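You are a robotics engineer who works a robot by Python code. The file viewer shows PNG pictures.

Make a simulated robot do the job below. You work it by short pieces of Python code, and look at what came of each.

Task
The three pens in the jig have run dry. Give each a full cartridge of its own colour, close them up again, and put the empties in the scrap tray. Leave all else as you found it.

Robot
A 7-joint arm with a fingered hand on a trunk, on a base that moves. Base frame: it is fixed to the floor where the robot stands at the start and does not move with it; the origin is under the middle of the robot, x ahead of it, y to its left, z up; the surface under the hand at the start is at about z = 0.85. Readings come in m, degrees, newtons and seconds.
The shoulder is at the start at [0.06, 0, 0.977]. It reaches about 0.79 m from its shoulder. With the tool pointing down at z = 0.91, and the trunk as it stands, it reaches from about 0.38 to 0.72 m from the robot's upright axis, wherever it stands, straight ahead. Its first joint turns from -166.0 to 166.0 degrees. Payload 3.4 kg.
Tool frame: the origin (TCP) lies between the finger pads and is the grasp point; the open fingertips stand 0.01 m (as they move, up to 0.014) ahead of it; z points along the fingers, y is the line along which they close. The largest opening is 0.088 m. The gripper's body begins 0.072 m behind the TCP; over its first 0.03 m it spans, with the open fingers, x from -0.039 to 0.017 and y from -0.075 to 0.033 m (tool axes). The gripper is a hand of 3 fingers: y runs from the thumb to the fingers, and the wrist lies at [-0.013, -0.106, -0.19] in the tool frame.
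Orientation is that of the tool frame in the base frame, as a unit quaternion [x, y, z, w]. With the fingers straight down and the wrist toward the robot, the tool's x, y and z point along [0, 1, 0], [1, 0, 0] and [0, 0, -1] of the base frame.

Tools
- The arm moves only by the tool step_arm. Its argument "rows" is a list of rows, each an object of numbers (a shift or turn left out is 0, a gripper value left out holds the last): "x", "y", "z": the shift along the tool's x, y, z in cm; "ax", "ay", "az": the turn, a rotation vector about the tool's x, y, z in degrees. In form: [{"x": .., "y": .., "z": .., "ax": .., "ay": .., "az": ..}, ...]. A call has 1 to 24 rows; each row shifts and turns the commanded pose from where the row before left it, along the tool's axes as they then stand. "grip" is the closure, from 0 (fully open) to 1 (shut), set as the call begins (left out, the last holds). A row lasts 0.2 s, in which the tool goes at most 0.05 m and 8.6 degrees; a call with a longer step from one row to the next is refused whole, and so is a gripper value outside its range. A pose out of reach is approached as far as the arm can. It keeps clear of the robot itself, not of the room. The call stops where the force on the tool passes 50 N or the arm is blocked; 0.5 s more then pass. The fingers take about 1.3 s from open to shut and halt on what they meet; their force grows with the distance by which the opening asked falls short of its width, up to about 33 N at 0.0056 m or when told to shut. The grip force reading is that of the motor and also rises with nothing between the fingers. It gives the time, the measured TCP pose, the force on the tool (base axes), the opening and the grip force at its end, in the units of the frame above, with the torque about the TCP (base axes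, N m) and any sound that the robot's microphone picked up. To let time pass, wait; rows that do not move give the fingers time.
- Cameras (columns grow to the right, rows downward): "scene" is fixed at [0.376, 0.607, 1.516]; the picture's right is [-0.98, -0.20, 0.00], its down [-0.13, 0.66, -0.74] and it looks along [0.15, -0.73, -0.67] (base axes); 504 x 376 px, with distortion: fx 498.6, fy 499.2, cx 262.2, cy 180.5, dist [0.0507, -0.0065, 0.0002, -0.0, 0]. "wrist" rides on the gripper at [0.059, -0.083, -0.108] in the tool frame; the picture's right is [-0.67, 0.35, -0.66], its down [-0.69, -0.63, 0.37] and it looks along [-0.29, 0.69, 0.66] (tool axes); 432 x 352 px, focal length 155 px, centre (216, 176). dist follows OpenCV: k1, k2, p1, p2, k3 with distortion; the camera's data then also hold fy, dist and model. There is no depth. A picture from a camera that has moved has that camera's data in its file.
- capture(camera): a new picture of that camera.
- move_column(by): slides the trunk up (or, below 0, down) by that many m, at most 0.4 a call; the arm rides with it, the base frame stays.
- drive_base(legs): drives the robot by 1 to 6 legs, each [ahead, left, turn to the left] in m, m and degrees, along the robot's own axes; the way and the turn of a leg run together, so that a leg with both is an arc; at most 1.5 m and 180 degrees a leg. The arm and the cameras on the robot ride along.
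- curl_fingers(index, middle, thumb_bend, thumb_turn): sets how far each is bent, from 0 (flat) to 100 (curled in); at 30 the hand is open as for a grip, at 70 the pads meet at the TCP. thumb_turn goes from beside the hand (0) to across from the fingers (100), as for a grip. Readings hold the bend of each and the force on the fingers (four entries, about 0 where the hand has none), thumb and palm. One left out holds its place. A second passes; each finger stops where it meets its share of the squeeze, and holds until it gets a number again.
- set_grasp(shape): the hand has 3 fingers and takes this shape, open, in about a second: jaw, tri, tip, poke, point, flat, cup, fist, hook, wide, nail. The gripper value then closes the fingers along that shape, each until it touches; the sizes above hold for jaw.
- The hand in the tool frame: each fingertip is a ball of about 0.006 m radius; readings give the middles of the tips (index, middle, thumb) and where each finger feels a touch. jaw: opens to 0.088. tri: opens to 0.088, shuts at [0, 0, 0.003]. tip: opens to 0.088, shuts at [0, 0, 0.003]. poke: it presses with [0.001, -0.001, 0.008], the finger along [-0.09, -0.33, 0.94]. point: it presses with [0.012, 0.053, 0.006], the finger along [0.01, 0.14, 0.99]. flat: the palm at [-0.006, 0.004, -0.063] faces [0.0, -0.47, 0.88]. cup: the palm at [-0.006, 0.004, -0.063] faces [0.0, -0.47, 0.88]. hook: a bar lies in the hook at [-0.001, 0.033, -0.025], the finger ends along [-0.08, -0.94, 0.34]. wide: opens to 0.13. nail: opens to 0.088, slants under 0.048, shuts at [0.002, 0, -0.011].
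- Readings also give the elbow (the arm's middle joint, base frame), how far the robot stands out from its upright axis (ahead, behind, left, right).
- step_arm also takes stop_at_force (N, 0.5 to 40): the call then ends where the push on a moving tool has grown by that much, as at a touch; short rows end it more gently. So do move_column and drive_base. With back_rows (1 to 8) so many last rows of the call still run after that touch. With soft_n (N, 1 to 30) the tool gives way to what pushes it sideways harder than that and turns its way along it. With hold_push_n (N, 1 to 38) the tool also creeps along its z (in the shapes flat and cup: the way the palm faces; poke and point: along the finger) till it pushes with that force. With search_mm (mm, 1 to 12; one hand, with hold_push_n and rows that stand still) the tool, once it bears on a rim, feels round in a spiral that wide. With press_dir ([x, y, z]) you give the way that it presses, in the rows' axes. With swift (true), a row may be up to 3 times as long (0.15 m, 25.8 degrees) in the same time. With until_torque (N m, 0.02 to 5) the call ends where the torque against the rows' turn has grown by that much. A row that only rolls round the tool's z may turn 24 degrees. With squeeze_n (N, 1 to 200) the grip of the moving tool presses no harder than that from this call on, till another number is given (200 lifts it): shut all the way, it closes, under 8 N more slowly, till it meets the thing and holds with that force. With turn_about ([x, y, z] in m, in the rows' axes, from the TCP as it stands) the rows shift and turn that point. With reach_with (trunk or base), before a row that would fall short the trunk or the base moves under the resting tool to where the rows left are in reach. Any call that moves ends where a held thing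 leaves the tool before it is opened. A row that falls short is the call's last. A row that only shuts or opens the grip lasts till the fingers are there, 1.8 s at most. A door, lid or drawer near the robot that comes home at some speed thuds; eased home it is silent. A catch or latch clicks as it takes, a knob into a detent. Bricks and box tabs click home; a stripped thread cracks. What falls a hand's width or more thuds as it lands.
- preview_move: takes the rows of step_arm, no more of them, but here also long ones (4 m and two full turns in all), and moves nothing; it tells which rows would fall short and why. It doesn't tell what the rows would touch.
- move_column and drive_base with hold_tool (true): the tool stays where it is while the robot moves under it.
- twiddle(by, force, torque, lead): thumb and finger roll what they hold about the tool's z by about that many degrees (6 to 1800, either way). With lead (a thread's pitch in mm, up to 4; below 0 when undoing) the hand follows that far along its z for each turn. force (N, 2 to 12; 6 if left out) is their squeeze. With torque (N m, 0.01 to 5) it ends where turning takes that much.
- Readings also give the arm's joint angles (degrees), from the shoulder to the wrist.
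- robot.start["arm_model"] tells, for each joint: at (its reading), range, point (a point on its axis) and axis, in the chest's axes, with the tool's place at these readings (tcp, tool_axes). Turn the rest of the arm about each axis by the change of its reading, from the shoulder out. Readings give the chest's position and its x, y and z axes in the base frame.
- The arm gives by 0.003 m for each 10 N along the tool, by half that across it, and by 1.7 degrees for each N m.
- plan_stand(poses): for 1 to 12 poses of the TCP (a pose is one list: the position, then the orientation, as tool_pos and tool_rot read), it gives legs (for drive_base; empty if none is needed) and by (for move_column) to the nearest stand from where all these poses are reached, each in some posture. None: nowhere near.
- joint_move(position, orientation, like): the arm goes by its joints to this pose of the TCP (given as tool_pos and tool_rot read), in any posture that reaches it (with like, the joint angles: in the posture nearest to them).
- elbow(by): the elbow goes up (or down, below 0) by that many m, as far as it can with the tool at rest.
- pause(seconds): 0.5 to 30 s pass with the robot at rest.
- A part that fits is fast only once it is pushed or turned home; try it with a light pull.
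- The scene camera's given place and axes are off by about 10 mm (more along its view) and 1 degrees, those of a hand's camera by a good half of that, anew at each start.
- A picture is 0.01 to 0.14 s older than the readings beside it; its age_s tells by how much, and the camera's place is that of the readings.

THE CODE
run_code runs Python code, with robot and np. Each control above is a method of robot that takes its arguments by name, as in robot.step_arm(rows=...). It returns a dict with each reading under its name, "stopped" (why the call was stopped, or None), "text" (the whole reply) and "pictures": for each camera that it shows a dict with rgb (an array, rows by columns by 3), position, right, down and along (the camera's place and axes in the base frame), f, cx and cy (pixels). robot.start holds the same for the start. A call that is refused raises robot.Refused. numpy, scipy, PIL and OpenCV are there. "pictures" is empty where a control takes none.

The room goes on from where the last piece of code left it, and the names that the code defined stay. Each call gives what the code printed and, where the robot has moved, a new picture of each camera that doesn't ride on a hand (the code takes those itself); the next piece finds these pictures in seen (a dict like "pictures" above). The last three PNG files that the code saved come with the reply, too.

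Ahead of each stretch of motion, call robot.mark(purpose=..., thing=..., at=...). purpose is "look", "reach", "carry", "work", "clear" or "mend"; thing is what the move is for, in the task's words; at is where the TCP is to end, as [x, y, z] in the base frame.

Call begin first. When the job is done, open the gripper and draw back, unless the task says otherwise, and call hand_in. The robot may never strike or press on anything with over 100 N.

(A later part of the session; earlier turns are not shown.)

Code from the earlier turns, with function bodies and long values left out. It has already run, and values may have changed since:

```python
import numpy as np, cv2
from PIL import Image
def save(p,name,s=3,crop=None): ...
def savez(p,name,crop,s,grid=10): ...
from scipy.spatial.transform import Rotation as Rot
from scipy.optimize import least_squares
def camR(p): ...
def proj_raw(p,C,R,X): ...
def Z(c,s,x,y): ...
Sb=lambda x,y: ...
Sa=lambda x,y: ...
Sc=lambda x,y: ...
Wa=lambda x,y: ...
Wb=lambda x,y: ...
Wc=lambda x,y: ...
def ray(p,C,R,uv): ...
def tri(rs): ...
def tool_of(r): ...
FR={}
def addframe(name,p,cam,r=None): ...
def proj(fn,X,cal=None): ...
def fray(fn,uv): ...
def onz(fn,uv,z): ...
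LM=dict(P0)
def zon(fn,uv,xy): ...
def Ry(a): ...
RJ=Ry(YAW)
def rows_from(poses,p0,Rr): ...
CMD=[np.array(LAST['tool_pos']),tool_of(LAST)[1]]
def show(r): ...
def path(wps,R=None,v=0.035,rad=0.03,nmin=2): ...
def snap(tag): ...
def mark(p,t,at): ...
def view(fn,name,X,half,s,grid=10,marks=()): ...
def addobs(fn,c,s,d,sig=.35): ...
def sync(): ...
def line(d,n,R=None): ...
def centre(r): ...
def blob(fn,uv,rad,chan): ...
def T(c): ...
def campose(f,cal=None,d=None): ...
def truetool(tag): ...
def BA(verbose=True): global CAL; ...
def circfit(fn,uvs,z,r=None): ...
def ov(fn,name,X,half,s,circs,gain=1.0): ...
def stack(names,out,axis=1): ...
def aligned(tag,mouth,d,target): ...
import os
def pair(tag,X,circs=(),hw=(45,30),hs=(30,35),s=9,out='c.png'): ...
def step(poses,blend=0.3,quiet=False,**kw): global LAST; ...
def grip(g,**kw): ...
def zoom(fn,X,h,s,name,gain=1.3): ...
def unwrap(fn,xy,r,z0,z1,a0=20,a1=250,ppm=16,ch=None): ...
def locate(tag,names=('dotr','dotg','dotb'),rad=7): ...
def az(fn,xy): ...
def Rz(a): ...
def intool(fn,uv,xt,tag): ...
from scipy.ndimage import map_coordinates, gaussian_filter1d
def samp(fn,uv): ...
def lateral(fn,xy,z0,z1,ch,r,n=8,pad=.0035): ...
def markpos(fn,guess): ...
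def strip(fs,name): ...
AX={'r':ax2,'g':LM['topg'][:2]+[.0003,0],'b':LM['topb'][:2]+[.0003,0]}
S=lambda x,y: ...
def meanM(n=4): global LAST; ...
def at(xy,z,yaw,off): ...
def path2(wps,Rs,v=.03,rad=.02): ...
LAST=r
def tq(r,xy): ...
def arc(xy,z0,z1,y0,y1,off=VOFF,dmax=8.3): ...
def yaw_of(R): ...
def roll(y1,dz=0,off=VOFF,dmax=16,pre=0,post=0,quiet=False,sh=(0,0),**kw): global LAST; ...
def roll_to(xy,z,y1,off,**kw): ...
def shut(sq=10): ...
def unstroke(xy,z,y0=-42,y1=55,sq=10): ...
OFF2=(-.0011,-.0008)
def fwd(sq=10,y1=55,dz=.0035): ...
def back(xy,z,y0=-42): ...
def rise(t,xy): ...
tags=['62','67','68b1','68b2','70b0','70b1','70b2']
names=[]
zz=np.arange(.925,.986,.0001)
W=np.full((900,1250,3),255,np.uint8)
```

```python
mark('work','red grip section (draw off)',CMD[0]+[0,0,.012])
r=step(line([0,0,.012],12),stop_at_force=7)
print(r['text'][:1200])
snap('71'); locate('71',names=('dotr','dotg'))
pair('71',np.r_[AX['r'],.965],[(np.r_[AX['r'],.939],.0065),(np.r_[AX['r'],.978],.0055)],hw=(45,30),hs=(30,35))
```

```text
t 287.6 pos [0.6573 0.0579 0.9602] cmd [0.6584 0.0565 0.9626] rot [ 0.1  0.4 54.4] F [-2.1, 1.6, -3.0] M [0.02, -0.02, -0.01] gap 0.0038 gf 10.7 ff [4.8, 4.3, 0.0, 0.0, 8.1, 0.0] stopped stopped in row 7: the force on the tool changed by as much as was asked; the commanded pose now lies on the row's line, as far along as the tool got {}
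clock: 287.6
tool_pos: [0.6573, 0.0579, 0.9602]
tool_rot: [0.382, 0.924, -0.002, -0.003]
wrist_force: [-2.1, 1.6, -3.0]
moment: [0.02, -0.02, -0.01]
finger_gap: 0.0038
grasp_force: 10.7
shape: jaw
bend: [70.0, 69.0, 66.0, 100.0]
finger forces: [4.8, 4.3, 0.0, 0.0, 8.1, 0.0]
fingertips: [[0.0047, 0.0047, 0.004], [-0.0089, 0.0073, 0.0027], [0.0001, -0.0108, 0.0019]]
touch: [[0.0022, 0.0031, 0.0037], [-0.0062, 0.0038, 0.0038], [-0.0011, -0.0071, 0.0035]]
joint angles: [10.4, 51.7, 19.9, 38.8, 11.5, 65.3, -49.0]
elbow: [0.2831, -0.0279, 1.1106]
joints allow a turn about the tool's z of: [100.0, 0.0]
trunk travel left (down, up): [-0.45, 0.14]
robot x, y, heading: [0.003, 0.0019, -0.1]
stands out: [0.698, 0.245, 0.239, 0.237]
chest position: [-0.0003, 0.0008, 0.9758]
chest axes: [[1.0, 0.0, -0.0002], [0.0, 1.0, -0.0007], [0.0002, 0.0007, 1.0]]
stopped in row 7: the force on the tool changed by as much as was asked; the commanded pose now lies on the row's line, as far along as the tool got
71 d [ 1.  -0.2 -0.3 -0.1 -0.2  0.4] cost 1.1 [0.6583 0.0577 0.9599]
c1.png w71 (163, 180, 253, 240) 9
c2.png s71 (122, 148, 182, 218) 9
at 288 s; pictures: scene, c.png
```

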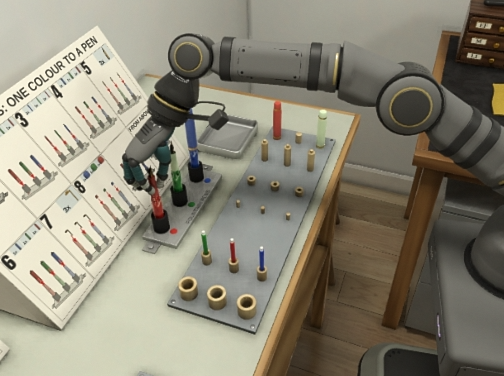

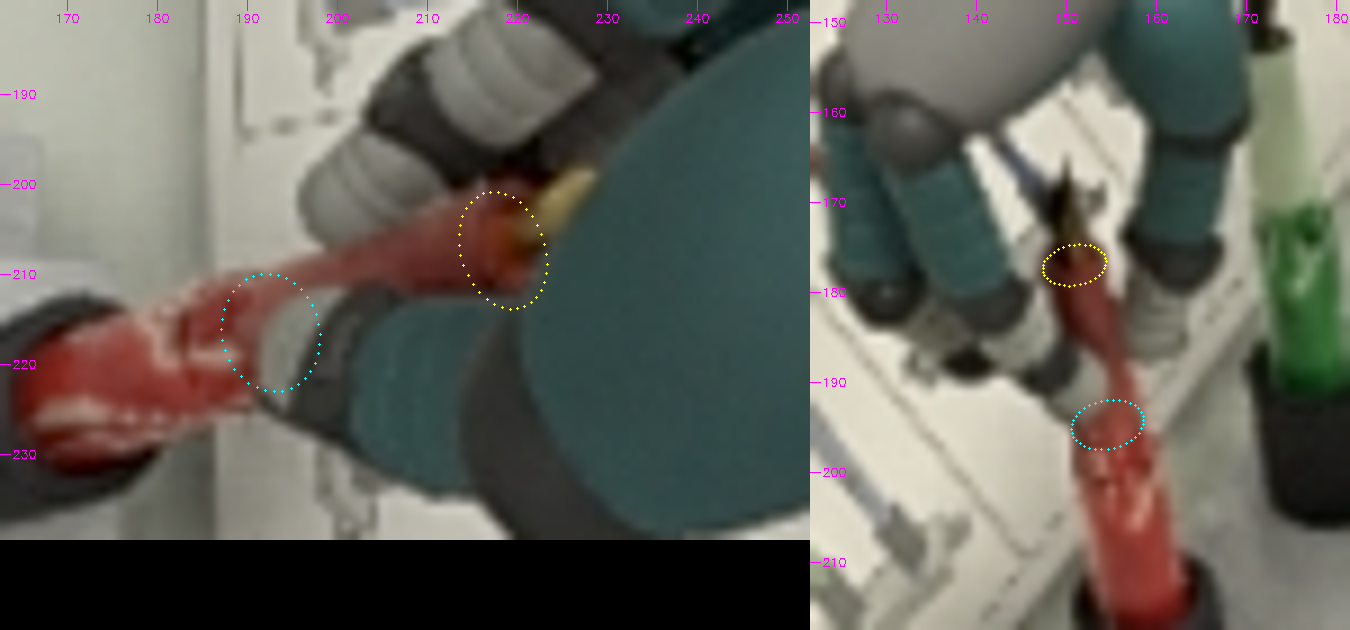

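```python
def toprim(t,xy):
    zz=np.arange(.925,.99,.0001); pr=[]
    for a in np.radians(np.arange(50,90,4)):
        r_=np.interp(zz,[.925,.934,.939,.96,.98],[.0074,.0072,.0066,.0058,.0058])
        pr.append(samp('w'+t,proj('w'+t,np.c_[xy[0]+r_*np.cos(a),xy[1]+r_*np.sin(a),zz]))[:,:2].mean(1))
    pr=gaussian_filter1d(np.mean(pr,0),3); a=(zz>.937)&(zz<.943); b=(zz>.974)&(zz<.9835)
    return round(zz[a][np.argmin(pr[a])],4),round(zz[b][np.argmin(np.gradient(pr)[b])],4)
print([toprim(t,AX['r']) for t in tags])
mark('work','red grip section (unscrew)',np.r_[AX['r'],.96])
CMD[0]=np.array(LAST['tool_pos'])+[.001,-.001,.0018]
for k in range(4):
    back(AX['r'],.9595); t='72b%d'%k; snap(t); locate(t,names=('dotr','dotg')); print('rim',toprim(t,AX['r']))
    f,dz=fwd(); print(k,f,dz)
    snap('72_%d'%k)
    if f>-1.3: break
snap('72'); locate('72',names=('dotr','dotg'))
pair('72',np.r_[AX['r'],.965],[(np.r_[AX['r'],.939],.0065),(np.r_[AX['r'],.978],.0055)],hw=(45,30),hs=(30,35))
```

```text
[(np.float64(0.9388), np.float64(0.9768)), (np.float64(0.9409), np.float64(0.982)), (np.float64(0.9403), np.float64(0.9788)), (np.float64(0.94), np.float64(0.9786)), (np.float64(0.9405), np.float64(0.979)), (np.float64(0.9407), np.float64(0.9794)), (np.float64(0.9403), np.float64(0.9795))]
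72b0 d [ 0.4  0.5 -4.1  0.4 -0.2 -0.4] cost 26.2 [0.661  0.0566 0.9541]
rim (np.float64(0.9408), np.float64(0.9787))
shut 292.6 [1.1, 1.9, 0.4] [5.9, 3.2, 0.1, 0.0, 9.8, 0.0] 0.0027
t 294.6 pos [0.6595 0.0562 0.963 ] cmd [0.6589 0.0566 0.9627] rot [-0.1  0.1 54.8] F [0.3, 0.3, -0.1] M [0.01, 0.0, 0.0] gap 0.0006 gf 10.1 ff [5.7, 5.4, 0.0, 0.0, 9.1, 0.1] stopped None {}
0 -0.1 0.0037999999999999146
72 d [ 0.9  0.4 -0.  -0.  -0.2  0.4] cost 1.1 [0.6604 0.0566 0.963 ]
c1.png w72 (162, 180, 252, 240) 9
c2.png s72 (122, 148, 182, 218) 9
at 295 s; pictures: scene, c.png
```

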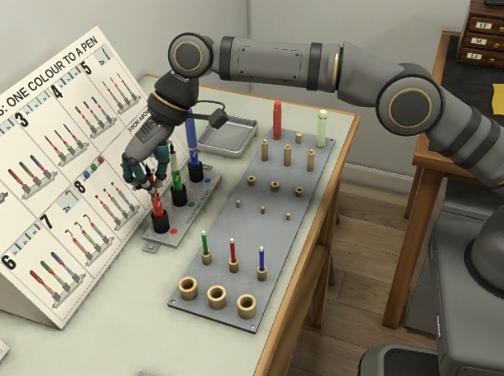

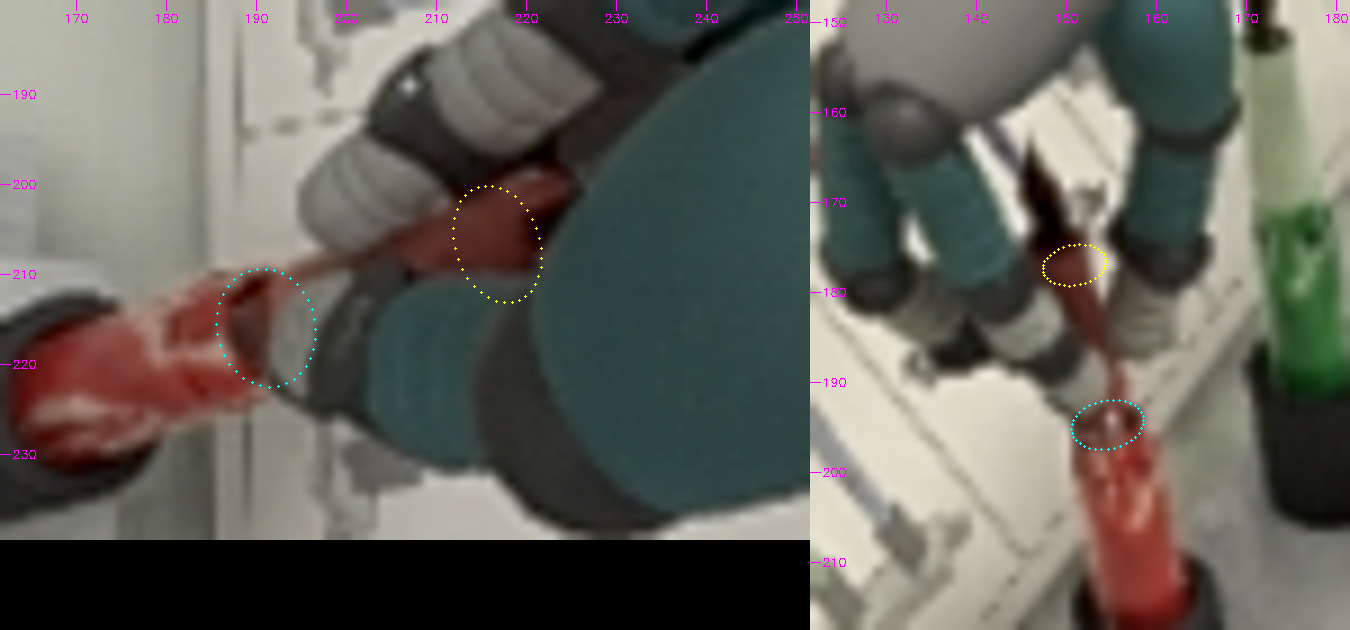

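```python
print(LAST['fingertips'],LAST['touch'],centre(LAST))
tp,tR=truetool('72'); c=centre(LAST)[0]; print('pen at grip',tp+tR@np.r_[c,.003], AX['r'])
pair('72',np.r_[AX['r'],.968],[(np.r_[AX['r'],.939],.0065),(np.r_[AX['r'],.984],.0055)],hw=(28,20),hs=(14,24),s=16)
```

```text
[[0.0062, 0.0048, 0.0036], [-0.0102, 0.0082, 0.0041], [0.0006, -0.01, 0.0031]] [[0.003, 0.0029, 0.0035], [-0.0082, 0.0051, 0.0036], [-0.0012, -0.006, 0.0031]] (array([-0.0033,  0.0004]), np.float64(0.006766751727880922))
pen at grip [0.663  0.0546 0.96  ] [0.6585 0.0551]
c1.png w72 (181, 189, 237, 229) 16
c2.png s72 (137, 157, 165, 205) 16
at 295 s; pictures: c.png
```

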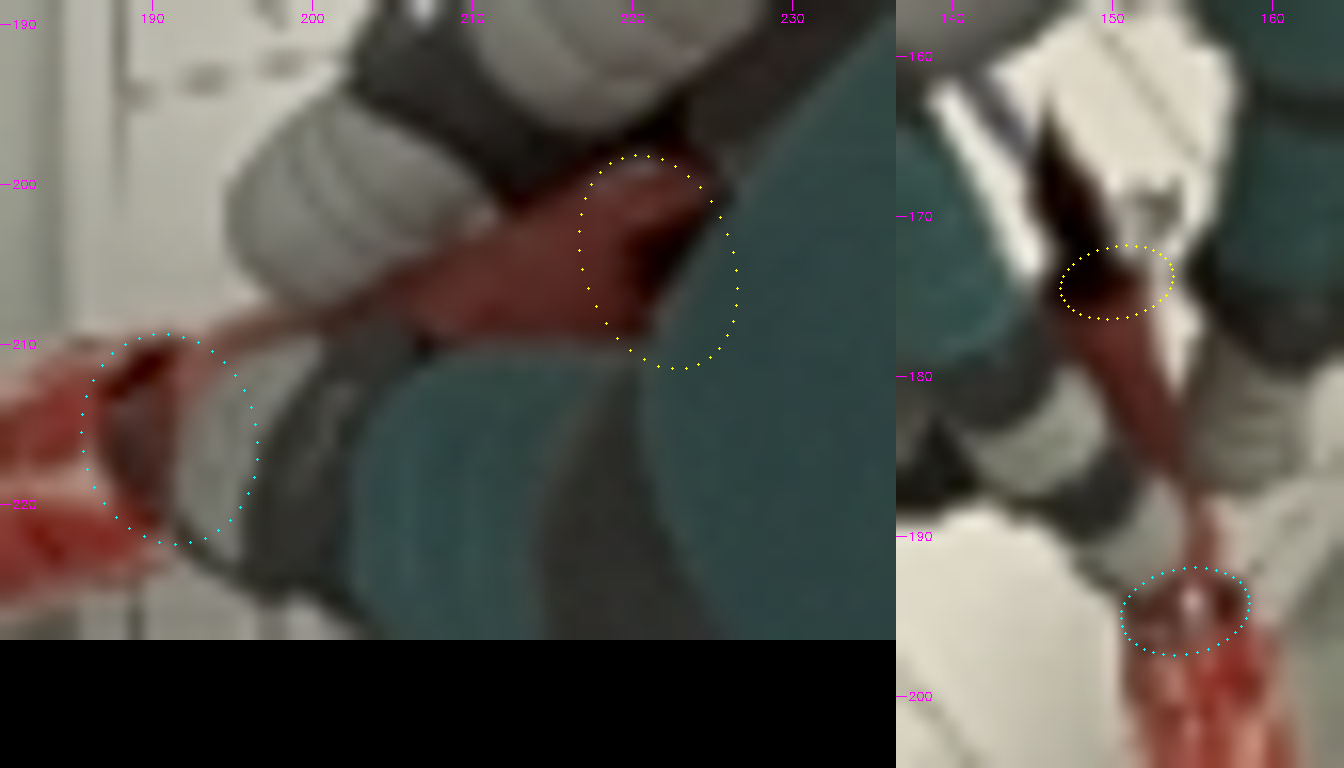

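```python
mark('carry','red grip section',CMD[0]+[-.0025,0,.04])
p0=CMD[0].copy()
ps_=[(p0+[-.0015,0,.0003],CMD[1]),(p0+[-.0026,.0002,.001],CMD[1])]+[(p0+[-.0028,.0003,z],CMD[1]) for z in (.003,.007,.012,.017,.022,.027,.032,.036,.04)]
r=step(ps_,stop_at_force=4)
print(r['fingertips'],r['touch'])
snap('73'); locate('73',names=('dotr','dotg'))
pair('73',np.r_[AX['r'],.975],[(np.r_[AX['r'],.939],.0065)],hw=(45,30),hs=(22,42),s=10)
```

```text
t 295.4 pos [0.6576 0.056  0.9618] cmd [0.6578 0.0566 0.9629] rot [-0.1  0.3 54.7] F [-1.6, 2.4, 0.1] M [0.01, -0.02, -0.01] gap 0.0009 gf 10.0 ff [6.6, 5.5, 0.0, 0.0, 10.2, 0.0] stopped stopped in row 1: the force on the tool changed by as much as was asked; the commanded pose now lies on the row's line, as far along as the tool got {}
[[0.0062, 0.0048, 0.0036], [-0.0089, 0.0079, 0.0038], [0.0006, -0.01, 0.0031]] [[0.0029, 0.0029, 0.0034], [-0.0077, 0.0056, 0.0033], [-0.0011, -0.0062, 0.0033]]
73 d [ 0.9 -0.5 -0.1 -0.2 -0.2  0.5] cost 1.4 [0.6585 0.0555 0.9617]
c1.png w73 (170, 177, 260, 237) 10
c2.png s73 (129, 136, 173, 220) 10
at 295 s; pictures: scene, c.png
```

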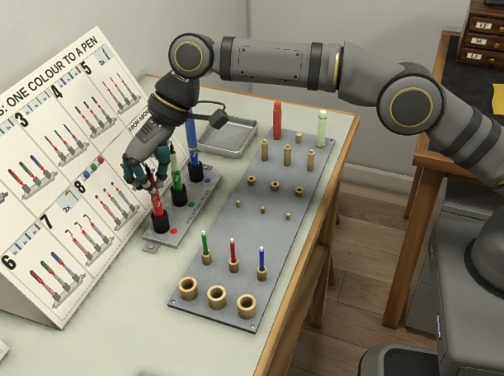

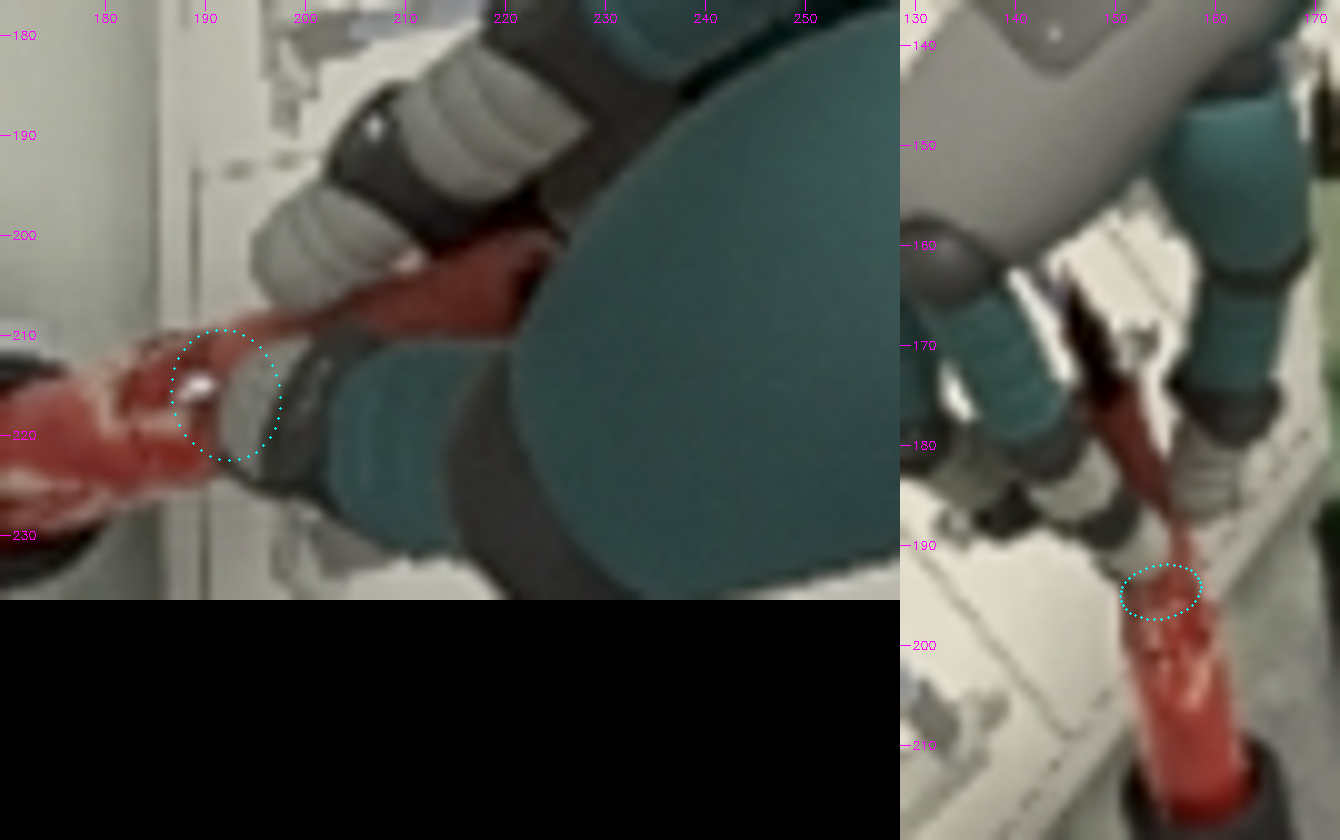

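```python
names=[]
for i,t in enumerate(['71','72','73']):
    ov('s'+t,'t%d.png'%i,np.r_[AX['r'],.96],(13,28),15,[(np.r_[AX['r'],.939],.0065),(np.r_[AX['r'],.984],.0055),(np.r_[AX['r'],.9],.0076)],1.3); names.append('t%d.png'%i)
stack(names,'a.png')
for n in names: os.remove(n)
names=[]
for i,t in enumerate(['71','72','73']):
    ov('w'+t,'t%d.png'%i,np.r_[AX['r'],.955],(28,16),11,[(np.r_[AX['r'],.939],.0065),(np.r_[AX['r'],.984],.0055)],1.6); names.append('t%d.png'%i)
stack(names,'b.png')
for n in names: os.remove(n)
tp,tR=truetool('73'); c=centre(LAST)[0]; print('pen at grip',tp+tR@np.r_[c,.003], AX['r'])
```

```text
t0.png s71 (139, 157, 165, 213) 15
t1.png s72 (139, 157, 165, 213) 15
t2.png s73 (139, 157, 165, 213) 15
t0.png w71 (174, 197, 230, 229) 11
t1.png w72 (172, 196, 228, 228) 11
t2.png w73 (173, 196, 229, 228) 11
pen at grip [0.6611 0.0532 0.9587] [0.6585 0.0551]
at 295 s; pictures: a.png, b.png
```

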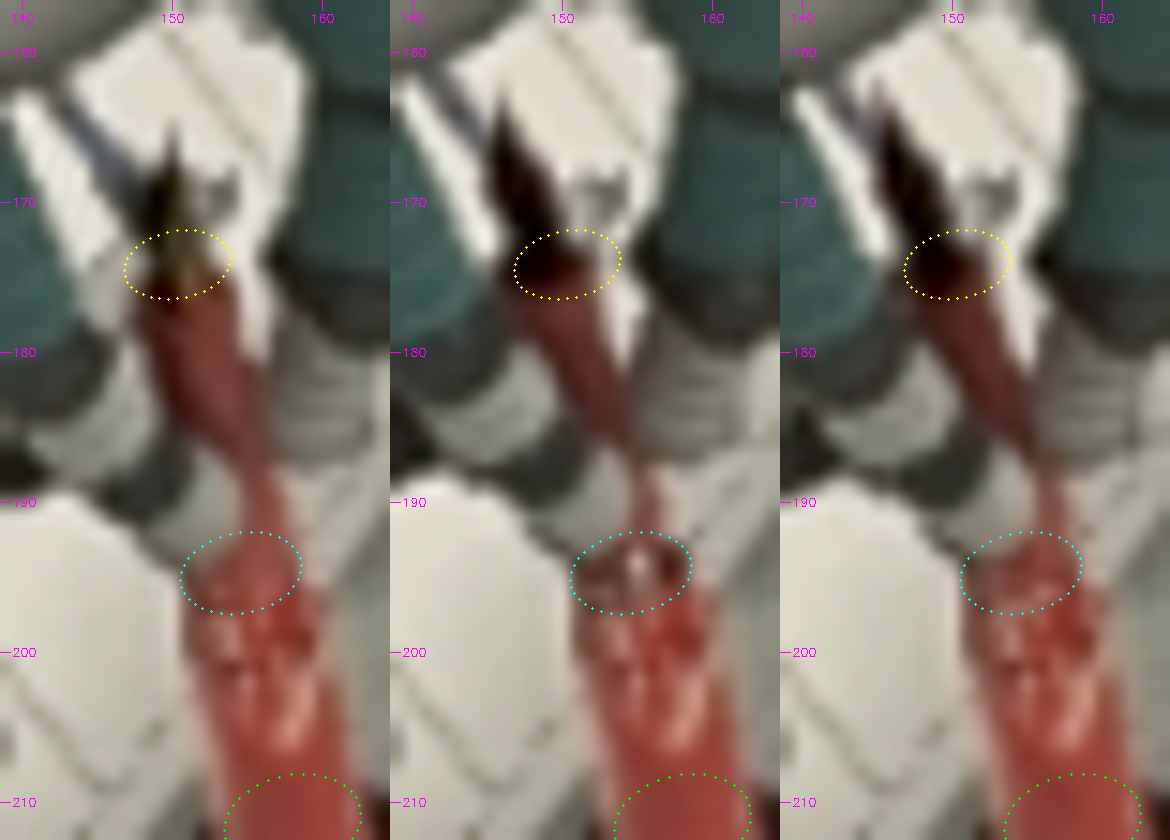

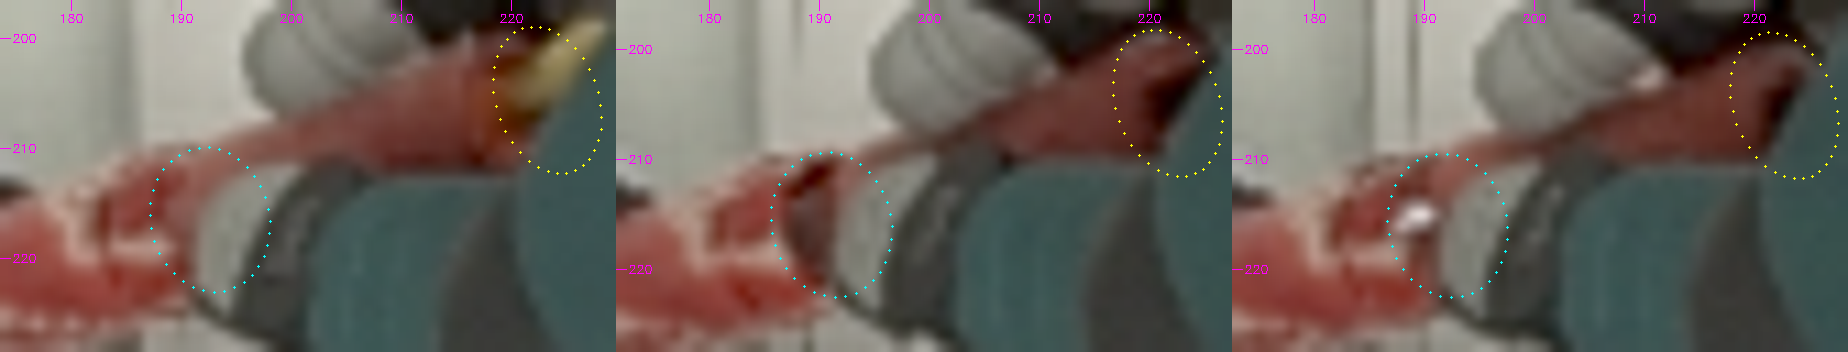

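```python
p0=CMD[0].copy()
ps_=[(p0+[0,0,z],CMD[1]) for z in (.0015,.003,.005,.008,.012,.017,.022,.027,.032,.036,.04)]
r=step(ps_,stop_at_force=6)
print(r['fingertips'],r['touch'])
snap('74'); locate('74',names=('dotr','dotg'))
pair('74',np.r_[AX['r'],.975],[(np.r_[AX['r'],.939],.0065)],hw=(45,30),hs=(22,42),s=10)
```

```text
t 298.4 pos [0.6565 0.0558 1.0013] cmd [0.6574 0.0563 1.0024] rot [-0.1  0.3 54.7] F [-0.4, 0.8, -0.2] M [0.03, 0.02, 0.0] gap 0.0027 gf 6.8 ff [6.1, 6.1, 0.0, 0.0, 7.7, 0.1] stopped None {}
[[0.0054, 0.005, 0.0046], [-0.009, 0.0078, 0.0026], [0.0006, -0.01, 0.0031]] [[0.0019, 0.0037, 0.004], [-0.007, 0.0044, 0.0033], [0.0001, -0.0045, 0.0031]]
74 d [-0.  -0.7 -0.3 -0.2  0.   0.2] cost 0.6 [0.6565 0.0551 1.001 ]
c1.png w74 (145, 185, 235, 245) 10
c2.png s74 (129, 136, 173, 220) 10
at 298 s; pictures: scene, c.png
```

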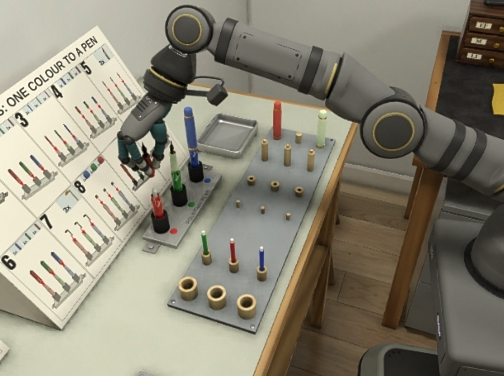

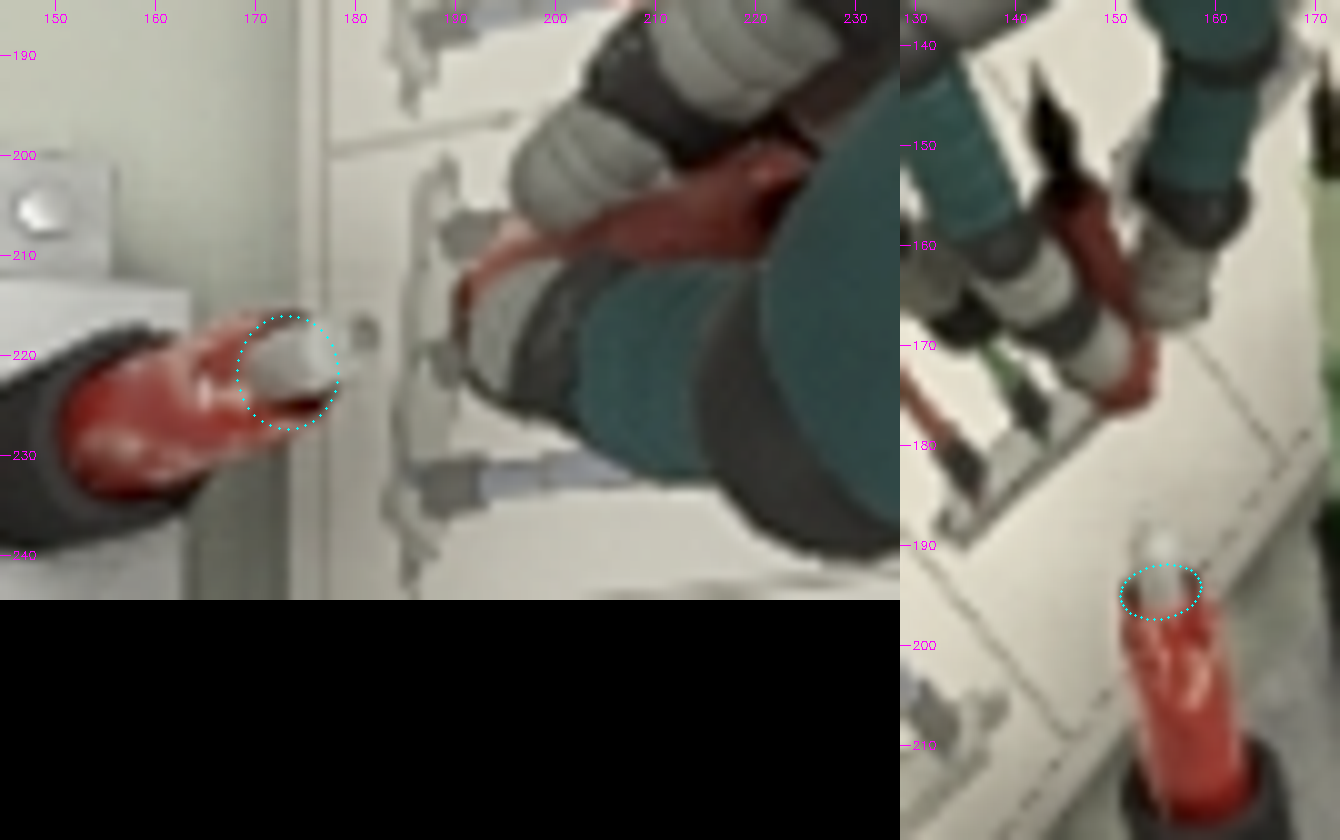

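```python
tp,tR=truetool('74')
pair('74',tp+[0,0,.003],[],hw=(24,18),hs=(12,20),s=20,out='a.png')
pair('74',np.r_[AX['r'],.943],[(np.r_[AX['r'],.939],.0065)],hw=(14,12),hs=(10,12),s=28,out='b.png')
```

```text
c1.png w74 (181, 191, 229, 227) 20
c2.png s74 (137, 144, 161, 184) 20
c1.png w74 (161, 209, 189, 233) 28
c2.png s74 (144, 180, 164, 204) 28
at 298 s; pictures: a.png, b.png
```

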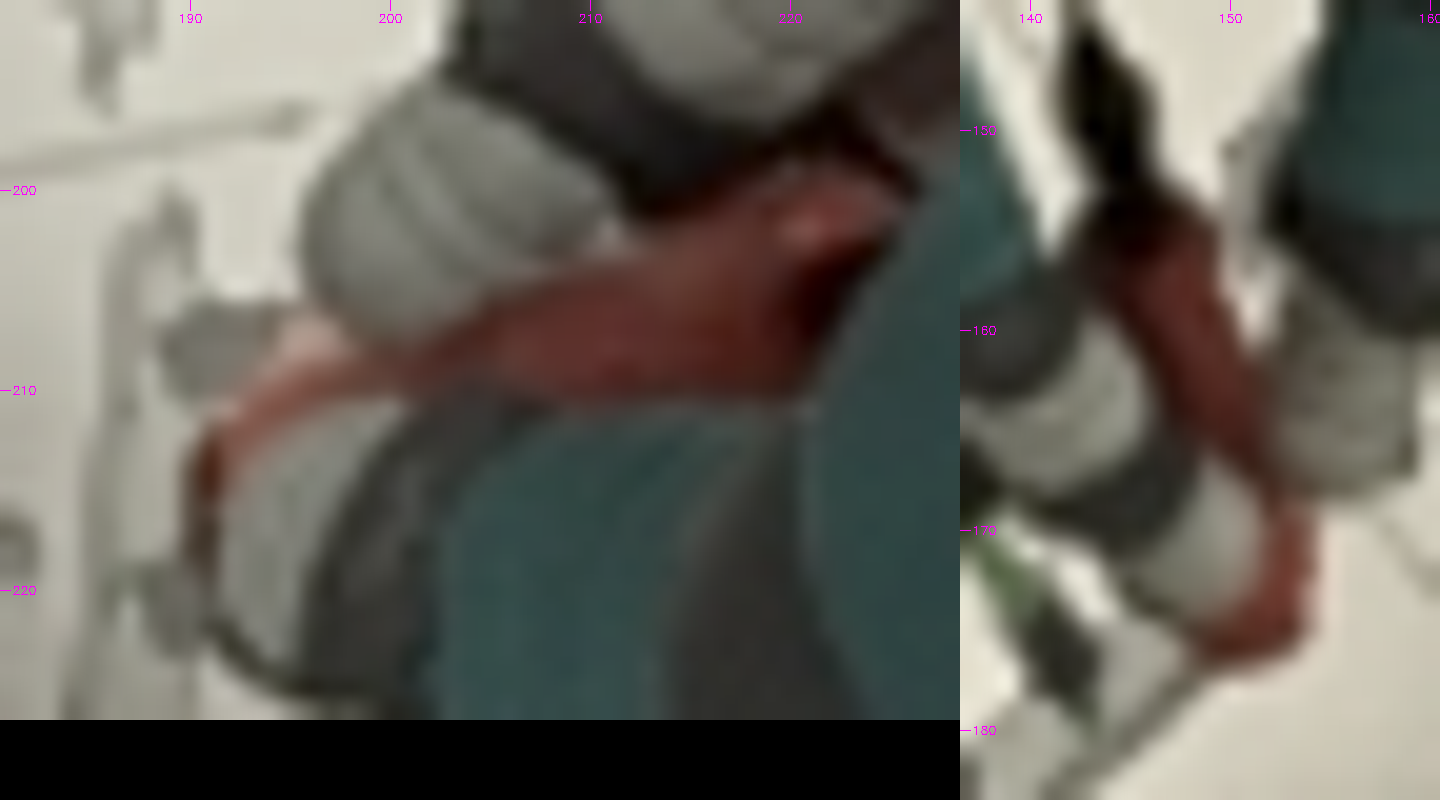

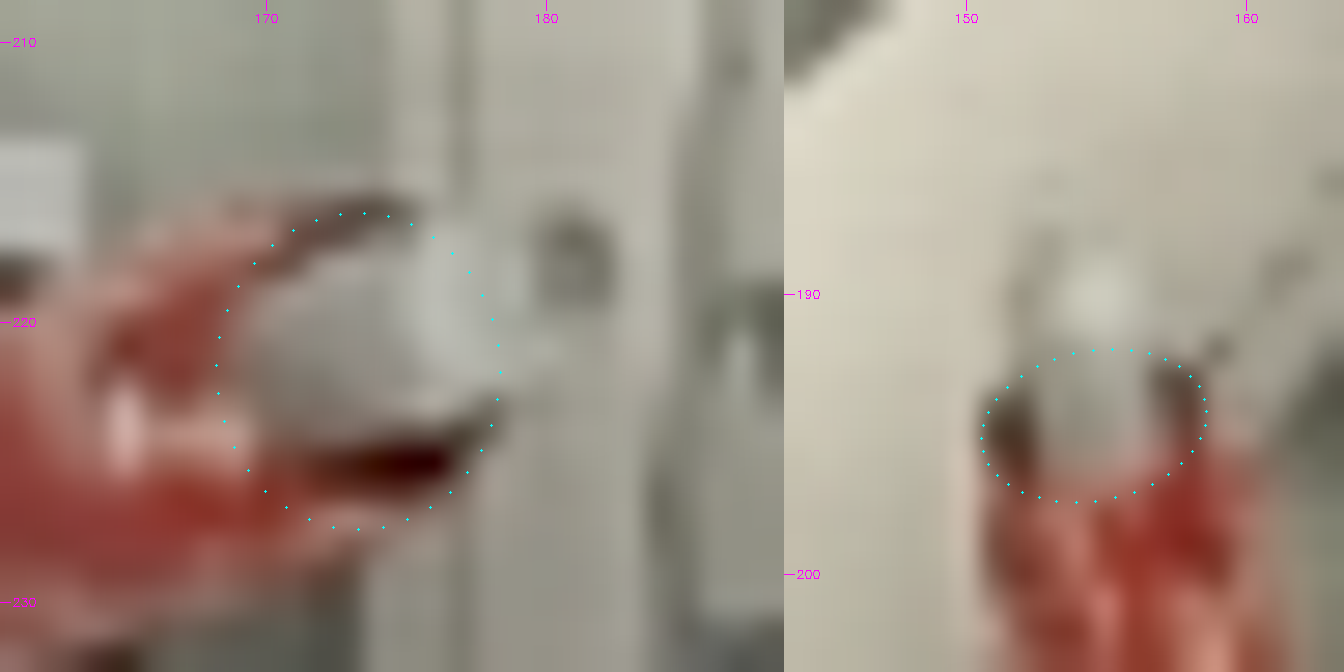

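```python
SEC=np.array([[0,.0051],[.003,.0051],[.0031,.0064],[.008,.0065],[.014,.0062],[.022,.0056],[.031,.0052],[.037,.0054],[.0415,.0057]])
def rings(B,d,prof,n=48):
    d=np.array(d,float)/np.linalg.norm(d); a=np.cross(d,[0,1,0.]); a/=np.linalg.norm(a); b=np.cross(d,a); t=np.linspace(0,2*np.pi,n,endpoint=False)
    return [np.array(B)+s*d+r*(np.cos(t)[:,None]*a+np.sin(t)[:,None]*b) for s,r in prof]
def outline(fn,B,d,prof,c,s,shape):
    R_=[(proj(fn,X)-c[:2]+.5)*s for X in rings(B,d,prof)]; m=np.zeros(shape[:2],np.uint8)
    for A,B_ in zip(R_[:-1],R_[1:]): cv2.fillConvexPoly(m,cv2.convexHull(np.r_[A,B_].astype(np.int32)),1)
    return m,R_
def drawmodel(tag,B,d,prof,X,hw=(24,18),hs=(12,20),s=20,out='a.png',circs=(),gw=1.4):
    for fn,h,nm,g in(('w'+tag,hw,'c1.png',gw),('s'+tag,hs,'c2.png',1.2)):
        ov(fn,nm,X,h,s,circs,g); uv=proj(fn,X)[0]; c=np.array([int(uv[0]-h[0]),int(uv[1]-h[1])]); a=np.array(Image.open(nm))
        m,R_=outline(fn,B,d,prof,c,s,a.shape)
        for ct in cv2.findContours(m,cv2.RETR_EXTERNAL,cv2.CHAIN_APPROX_NONE)[0]:
            for q in ct[::9,0]: cv2.circle(a,(int(q[0]),int(q[1])),1,(0,255,255),-1)
        for q in R_[-1]: cv2.circle(a,(int(q[0]),int(q[1])),1,(255,255,0),-1)
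        Image.fromarray(a).save(nm)
    stack(['c1.png','c2.png'],out); os.remove('c1.png'); os.remove('c2.png')
def sdist(fn,B,d,prof,uvs):
    """signed distance (px) of points from the model's outline"""
    R_=[proj(fn,X) for X in rings(B,d,prof,72)]; H=[cv2.convexHull(np.r_[A,B_].astype(np.float32)) for A,B_ in zip(R_[:-1],R_[1:])]
    return np.array([-max(cv2.pointPolygonTest(h,(float(u),float(v)),True) for h in H) for u,v in uvs])
def fitrod(tag,uw,us,B0,d0,prof,sB=.004,sd=.1,extra=None):
    def res(x):
        B=np.array(B0)+x[:3]*.001; d=np.array(d0,float)+np.r_[x[3:5]*.02,0]
        r=np.r_[sdist('w'+tag,B,d,prof,uw)/.35 if len(uw) else [],sdist('s'+tag,B,d,prof,us)/.35 if len(us) else [],x[:3]*.001/np.array(sB),x[3:]*.02/sd]
        return r if extra is None else np.r_[r,extra(B,d/np.linalg.norm(d))]
    s=least_squares(res,np.zeros(5)+1e-2,diff_step=None,jac=lambda x:np.array([(res(x+e*.1)-res(x-e*.1))/.2 for e in np.eye(5)]).T,loss='soft_l1')
    B=np.array(B0)+s.x[:3]*.001; d=np.array(d0,float)+np.r_[s.x[3:5]*.02,0]; d/=np.linalg.norm(d)
    print('B',B,'lean deg',np.round(np.degrees(d[:2]),1),'res',np.round(s.fun[:len(uw)+len(us)]*.35,1),'sd',np.round(np.sqrt(np.diag(np.linalg.inv(s.jac.T@s.jac))),2)); return B,d
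drawmodel('67',np.r_[AX['r'],.938],[0,0,1],SEC,np.r_[AX['r'],.96],out='b.png')
cw=(181,191);cs=(137,144)
uw=[Z(cw,20,*p) for p in[(195,445),(184,500),(186,560),(198,615),(580,262),(680,208),(760,172),(830,163)]]
us=[Z(cs,20,x-960,y) for x,y in[(1215,225),(1225,290),(1245,360),(1316,520),(1316,590),(1303,642),(1250,670),(1205,670),(1170,186)]]
tp,tR=truetool('74'); G=tp+tR@np.r_[centre(LAST)[0],.0035]; print('grip centre',G)
B,d=fitrod('74',uw,us,G-[0,0,.017],[0,0,1],SEC)
drawmodel('74',B,d,SEC,tp+[0,0,.003])
```

```text
c1.png w67 (184, 193, 232, 229) 20
c2.png s67 (140, 165, 164, 205) 20
grip centre [0.6588 0.0535 0.9975]
B [0.6589 0.0525 0.9801] lean deg [1.7 3.3] res [ 0.4 -0.2 -0.1  0.7  0.1  0.3 -0.2 -0.1  0.  -0.1 -0.1  0.5 -0.4 -0.1 -0.1  0.2  0.3] sd [0.39 0.53 0.43 0.67 0.81]
c1.png w74 (181, 191, 229, 227) 20
c2.png s74 (137, 144, 161, 184) 20
at 298 s; pictures: b.png, a.png
```

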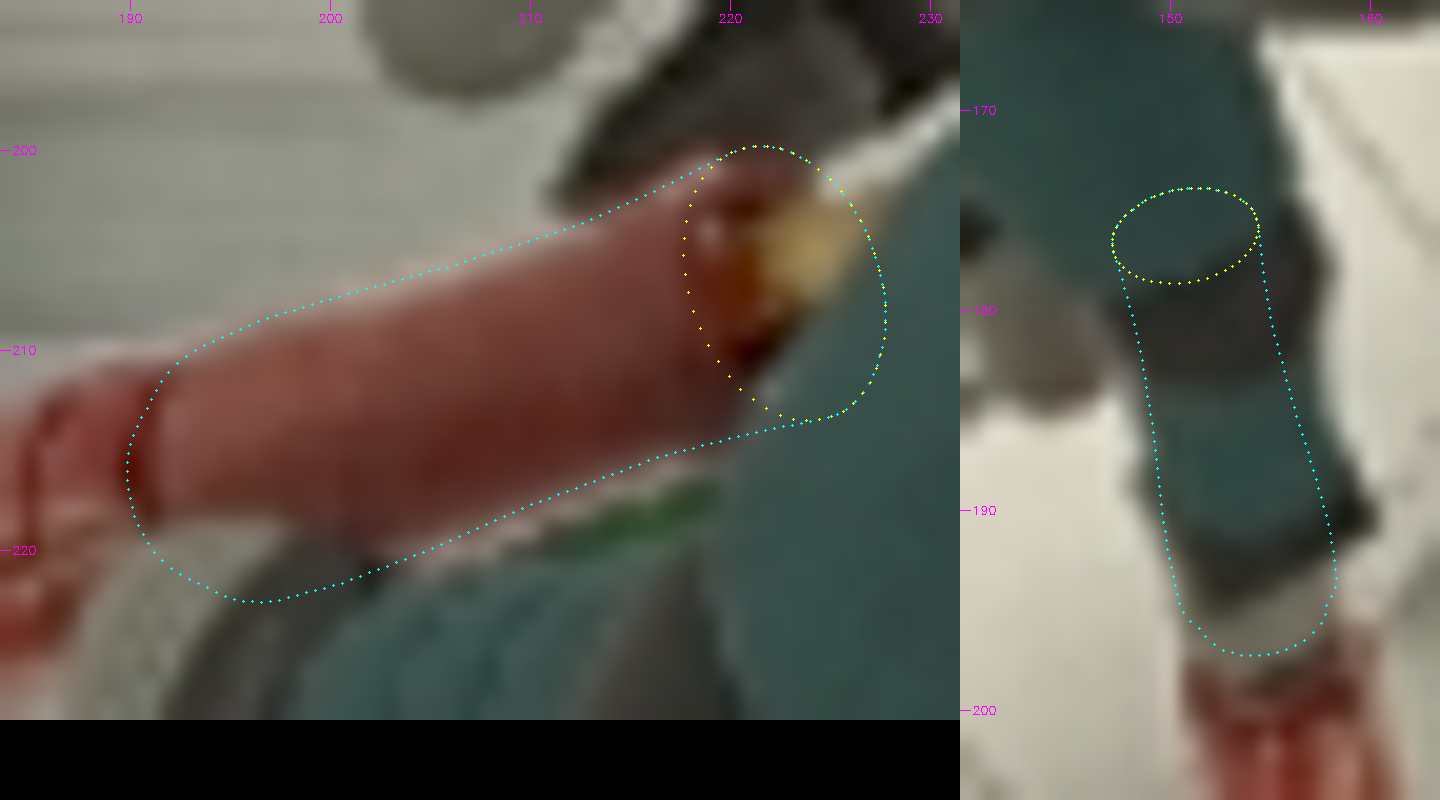

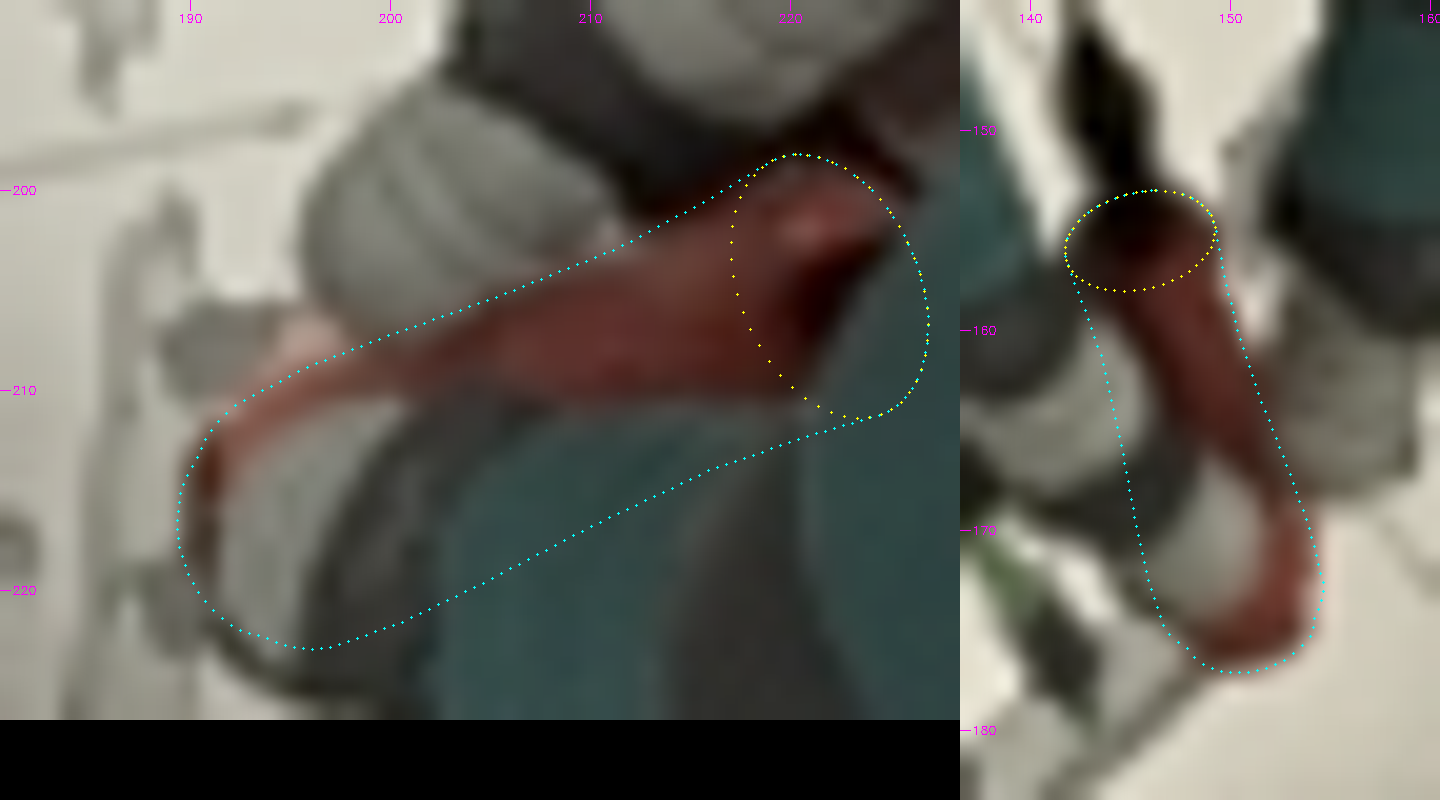

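```python
def hold(tag,B,d):
    global HB,HD
    tp,tR=truetool(tag); HB=tR.T@(np.array(B)-tp); HD=tR.T@np.array(d); print('in tool: foot',np.round(HB*1000,1),'axis',np.round(HD,3))
def pose_for(target,yaw,R=None):
    R=Rz(yaw)@RJ if R is None else R; w=np.cross(R@HD,[0,0,1.]); s=np.linalg.norm(w); R=Rot.from_rotvec(w/max(s,1e-9)*np.arcsin(s)).as_matrix()@R
    return np.array(target)-R@HB,R
def preview(ps_):
    r=robot.preview_move(rows=rows_from(ps_[:24],*CMD)); print(r['text'][:600] if isinstance(r,dict) else r)
hold('74',B,d)
p,R=pose_for(np.r_[LM['sp1'][:2],.8706+.005],48)
p=p+[.0004,.0005,.001]
ps_=path([[.60,.02,1.0],p+[0,0,.05],p],R,v=.035,rad=.04)
preview(ps_); print(len(ps_),p)
mark('carry','red grip section',p-[0,0,.019])
r=step(ps_)
snap('75')
tp,tR=truetool('75')
drawmodel('75',tp+tR@HB,tR@HD,SEC,tp-[0,0,.01],hw=(26,18),hs=(13,22),s=18,circs=[(LM['sp1'],.0039),(np.r_[LM['sp1'][:2],.8565],.0039)])
```

```text
in tool: foot [-3.6 -0.  20.9] axis [ 0.018  0.055 -0.998]
every row is in reach
fingertips at the last pose, as now bent (base frame): [[0.537, -0.012, 0.895], [0.548, -0.021, 0.896], [0.529, -0.025, 0.896]]
9 [ 0.5361 -0.0195  0.8975]
t 300.8 pos [ 0.5371 -0.0195  0.8999] cmd [ 0.5364 -0.0195  0.8982] rot [ 1.6 -2.6 47.8] F [0.1, 0.3, 0.2] M [0.02, -0.01, -0.01] gap 0.0014 gf 10.0 ff [4.0, 7.9, 0.1, 0.0, 8.4, 0.1] stopped None {}
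c1.png w75 (173, 195, 225, 231) 18
c2.png s75 (224, 172, 250, 216) 18
at 301 s; pictures: scene, a.png
```

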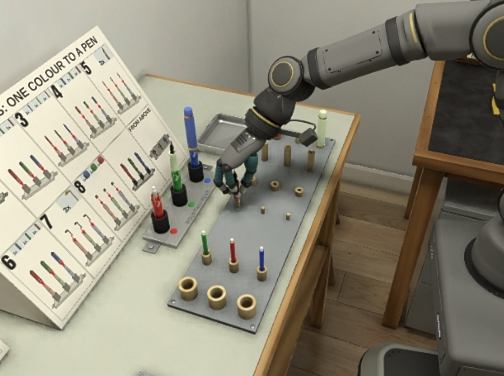

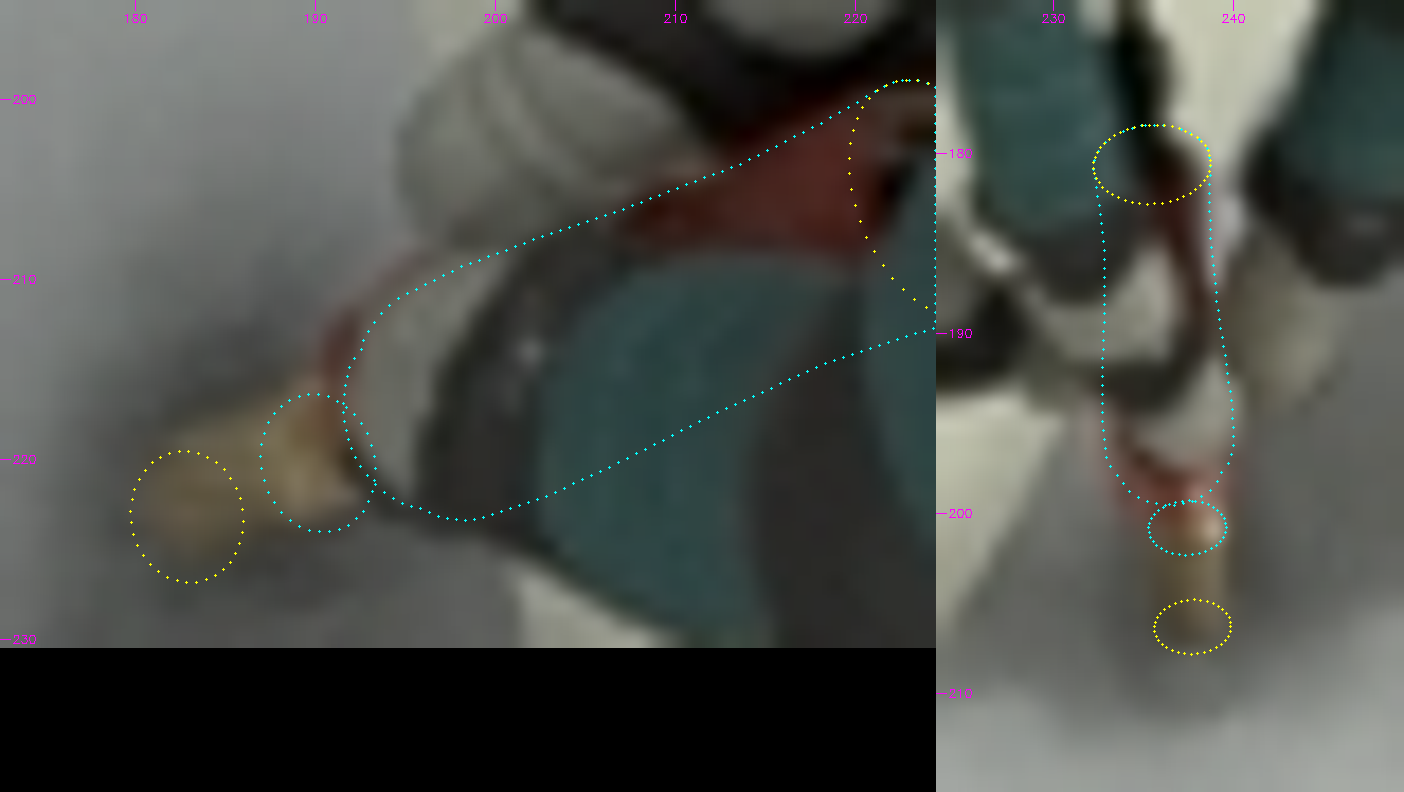

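```python
print(LAST['fingertips'],LAST['touch'],centre(LAST))
save(FR['w75']['p'],'b.png',2.5)
for n in ['dotr','dotg','dotb']: print(n,proj('w75',LM[n]))
```

```text
[[0.0048, 0.0028, 0.003], [-0.0093, 0.009, 0.0034], [0.0015, -0.008, 0.0028]] [[0.002, 0.0023, 0.0044], [-0.0066, 0.0062, 0.0035], [-0.0008, -0.0048, 0.0037]] (array([-0.004 ,  0.0006]), np.float64(0.006225531439633673))
dotr [[218.2017 158.7647]]
dotg [[228.5623 199.0875]]
dotb [[241.4287 249.1426]]
at 301 s; pictures: b.png
```

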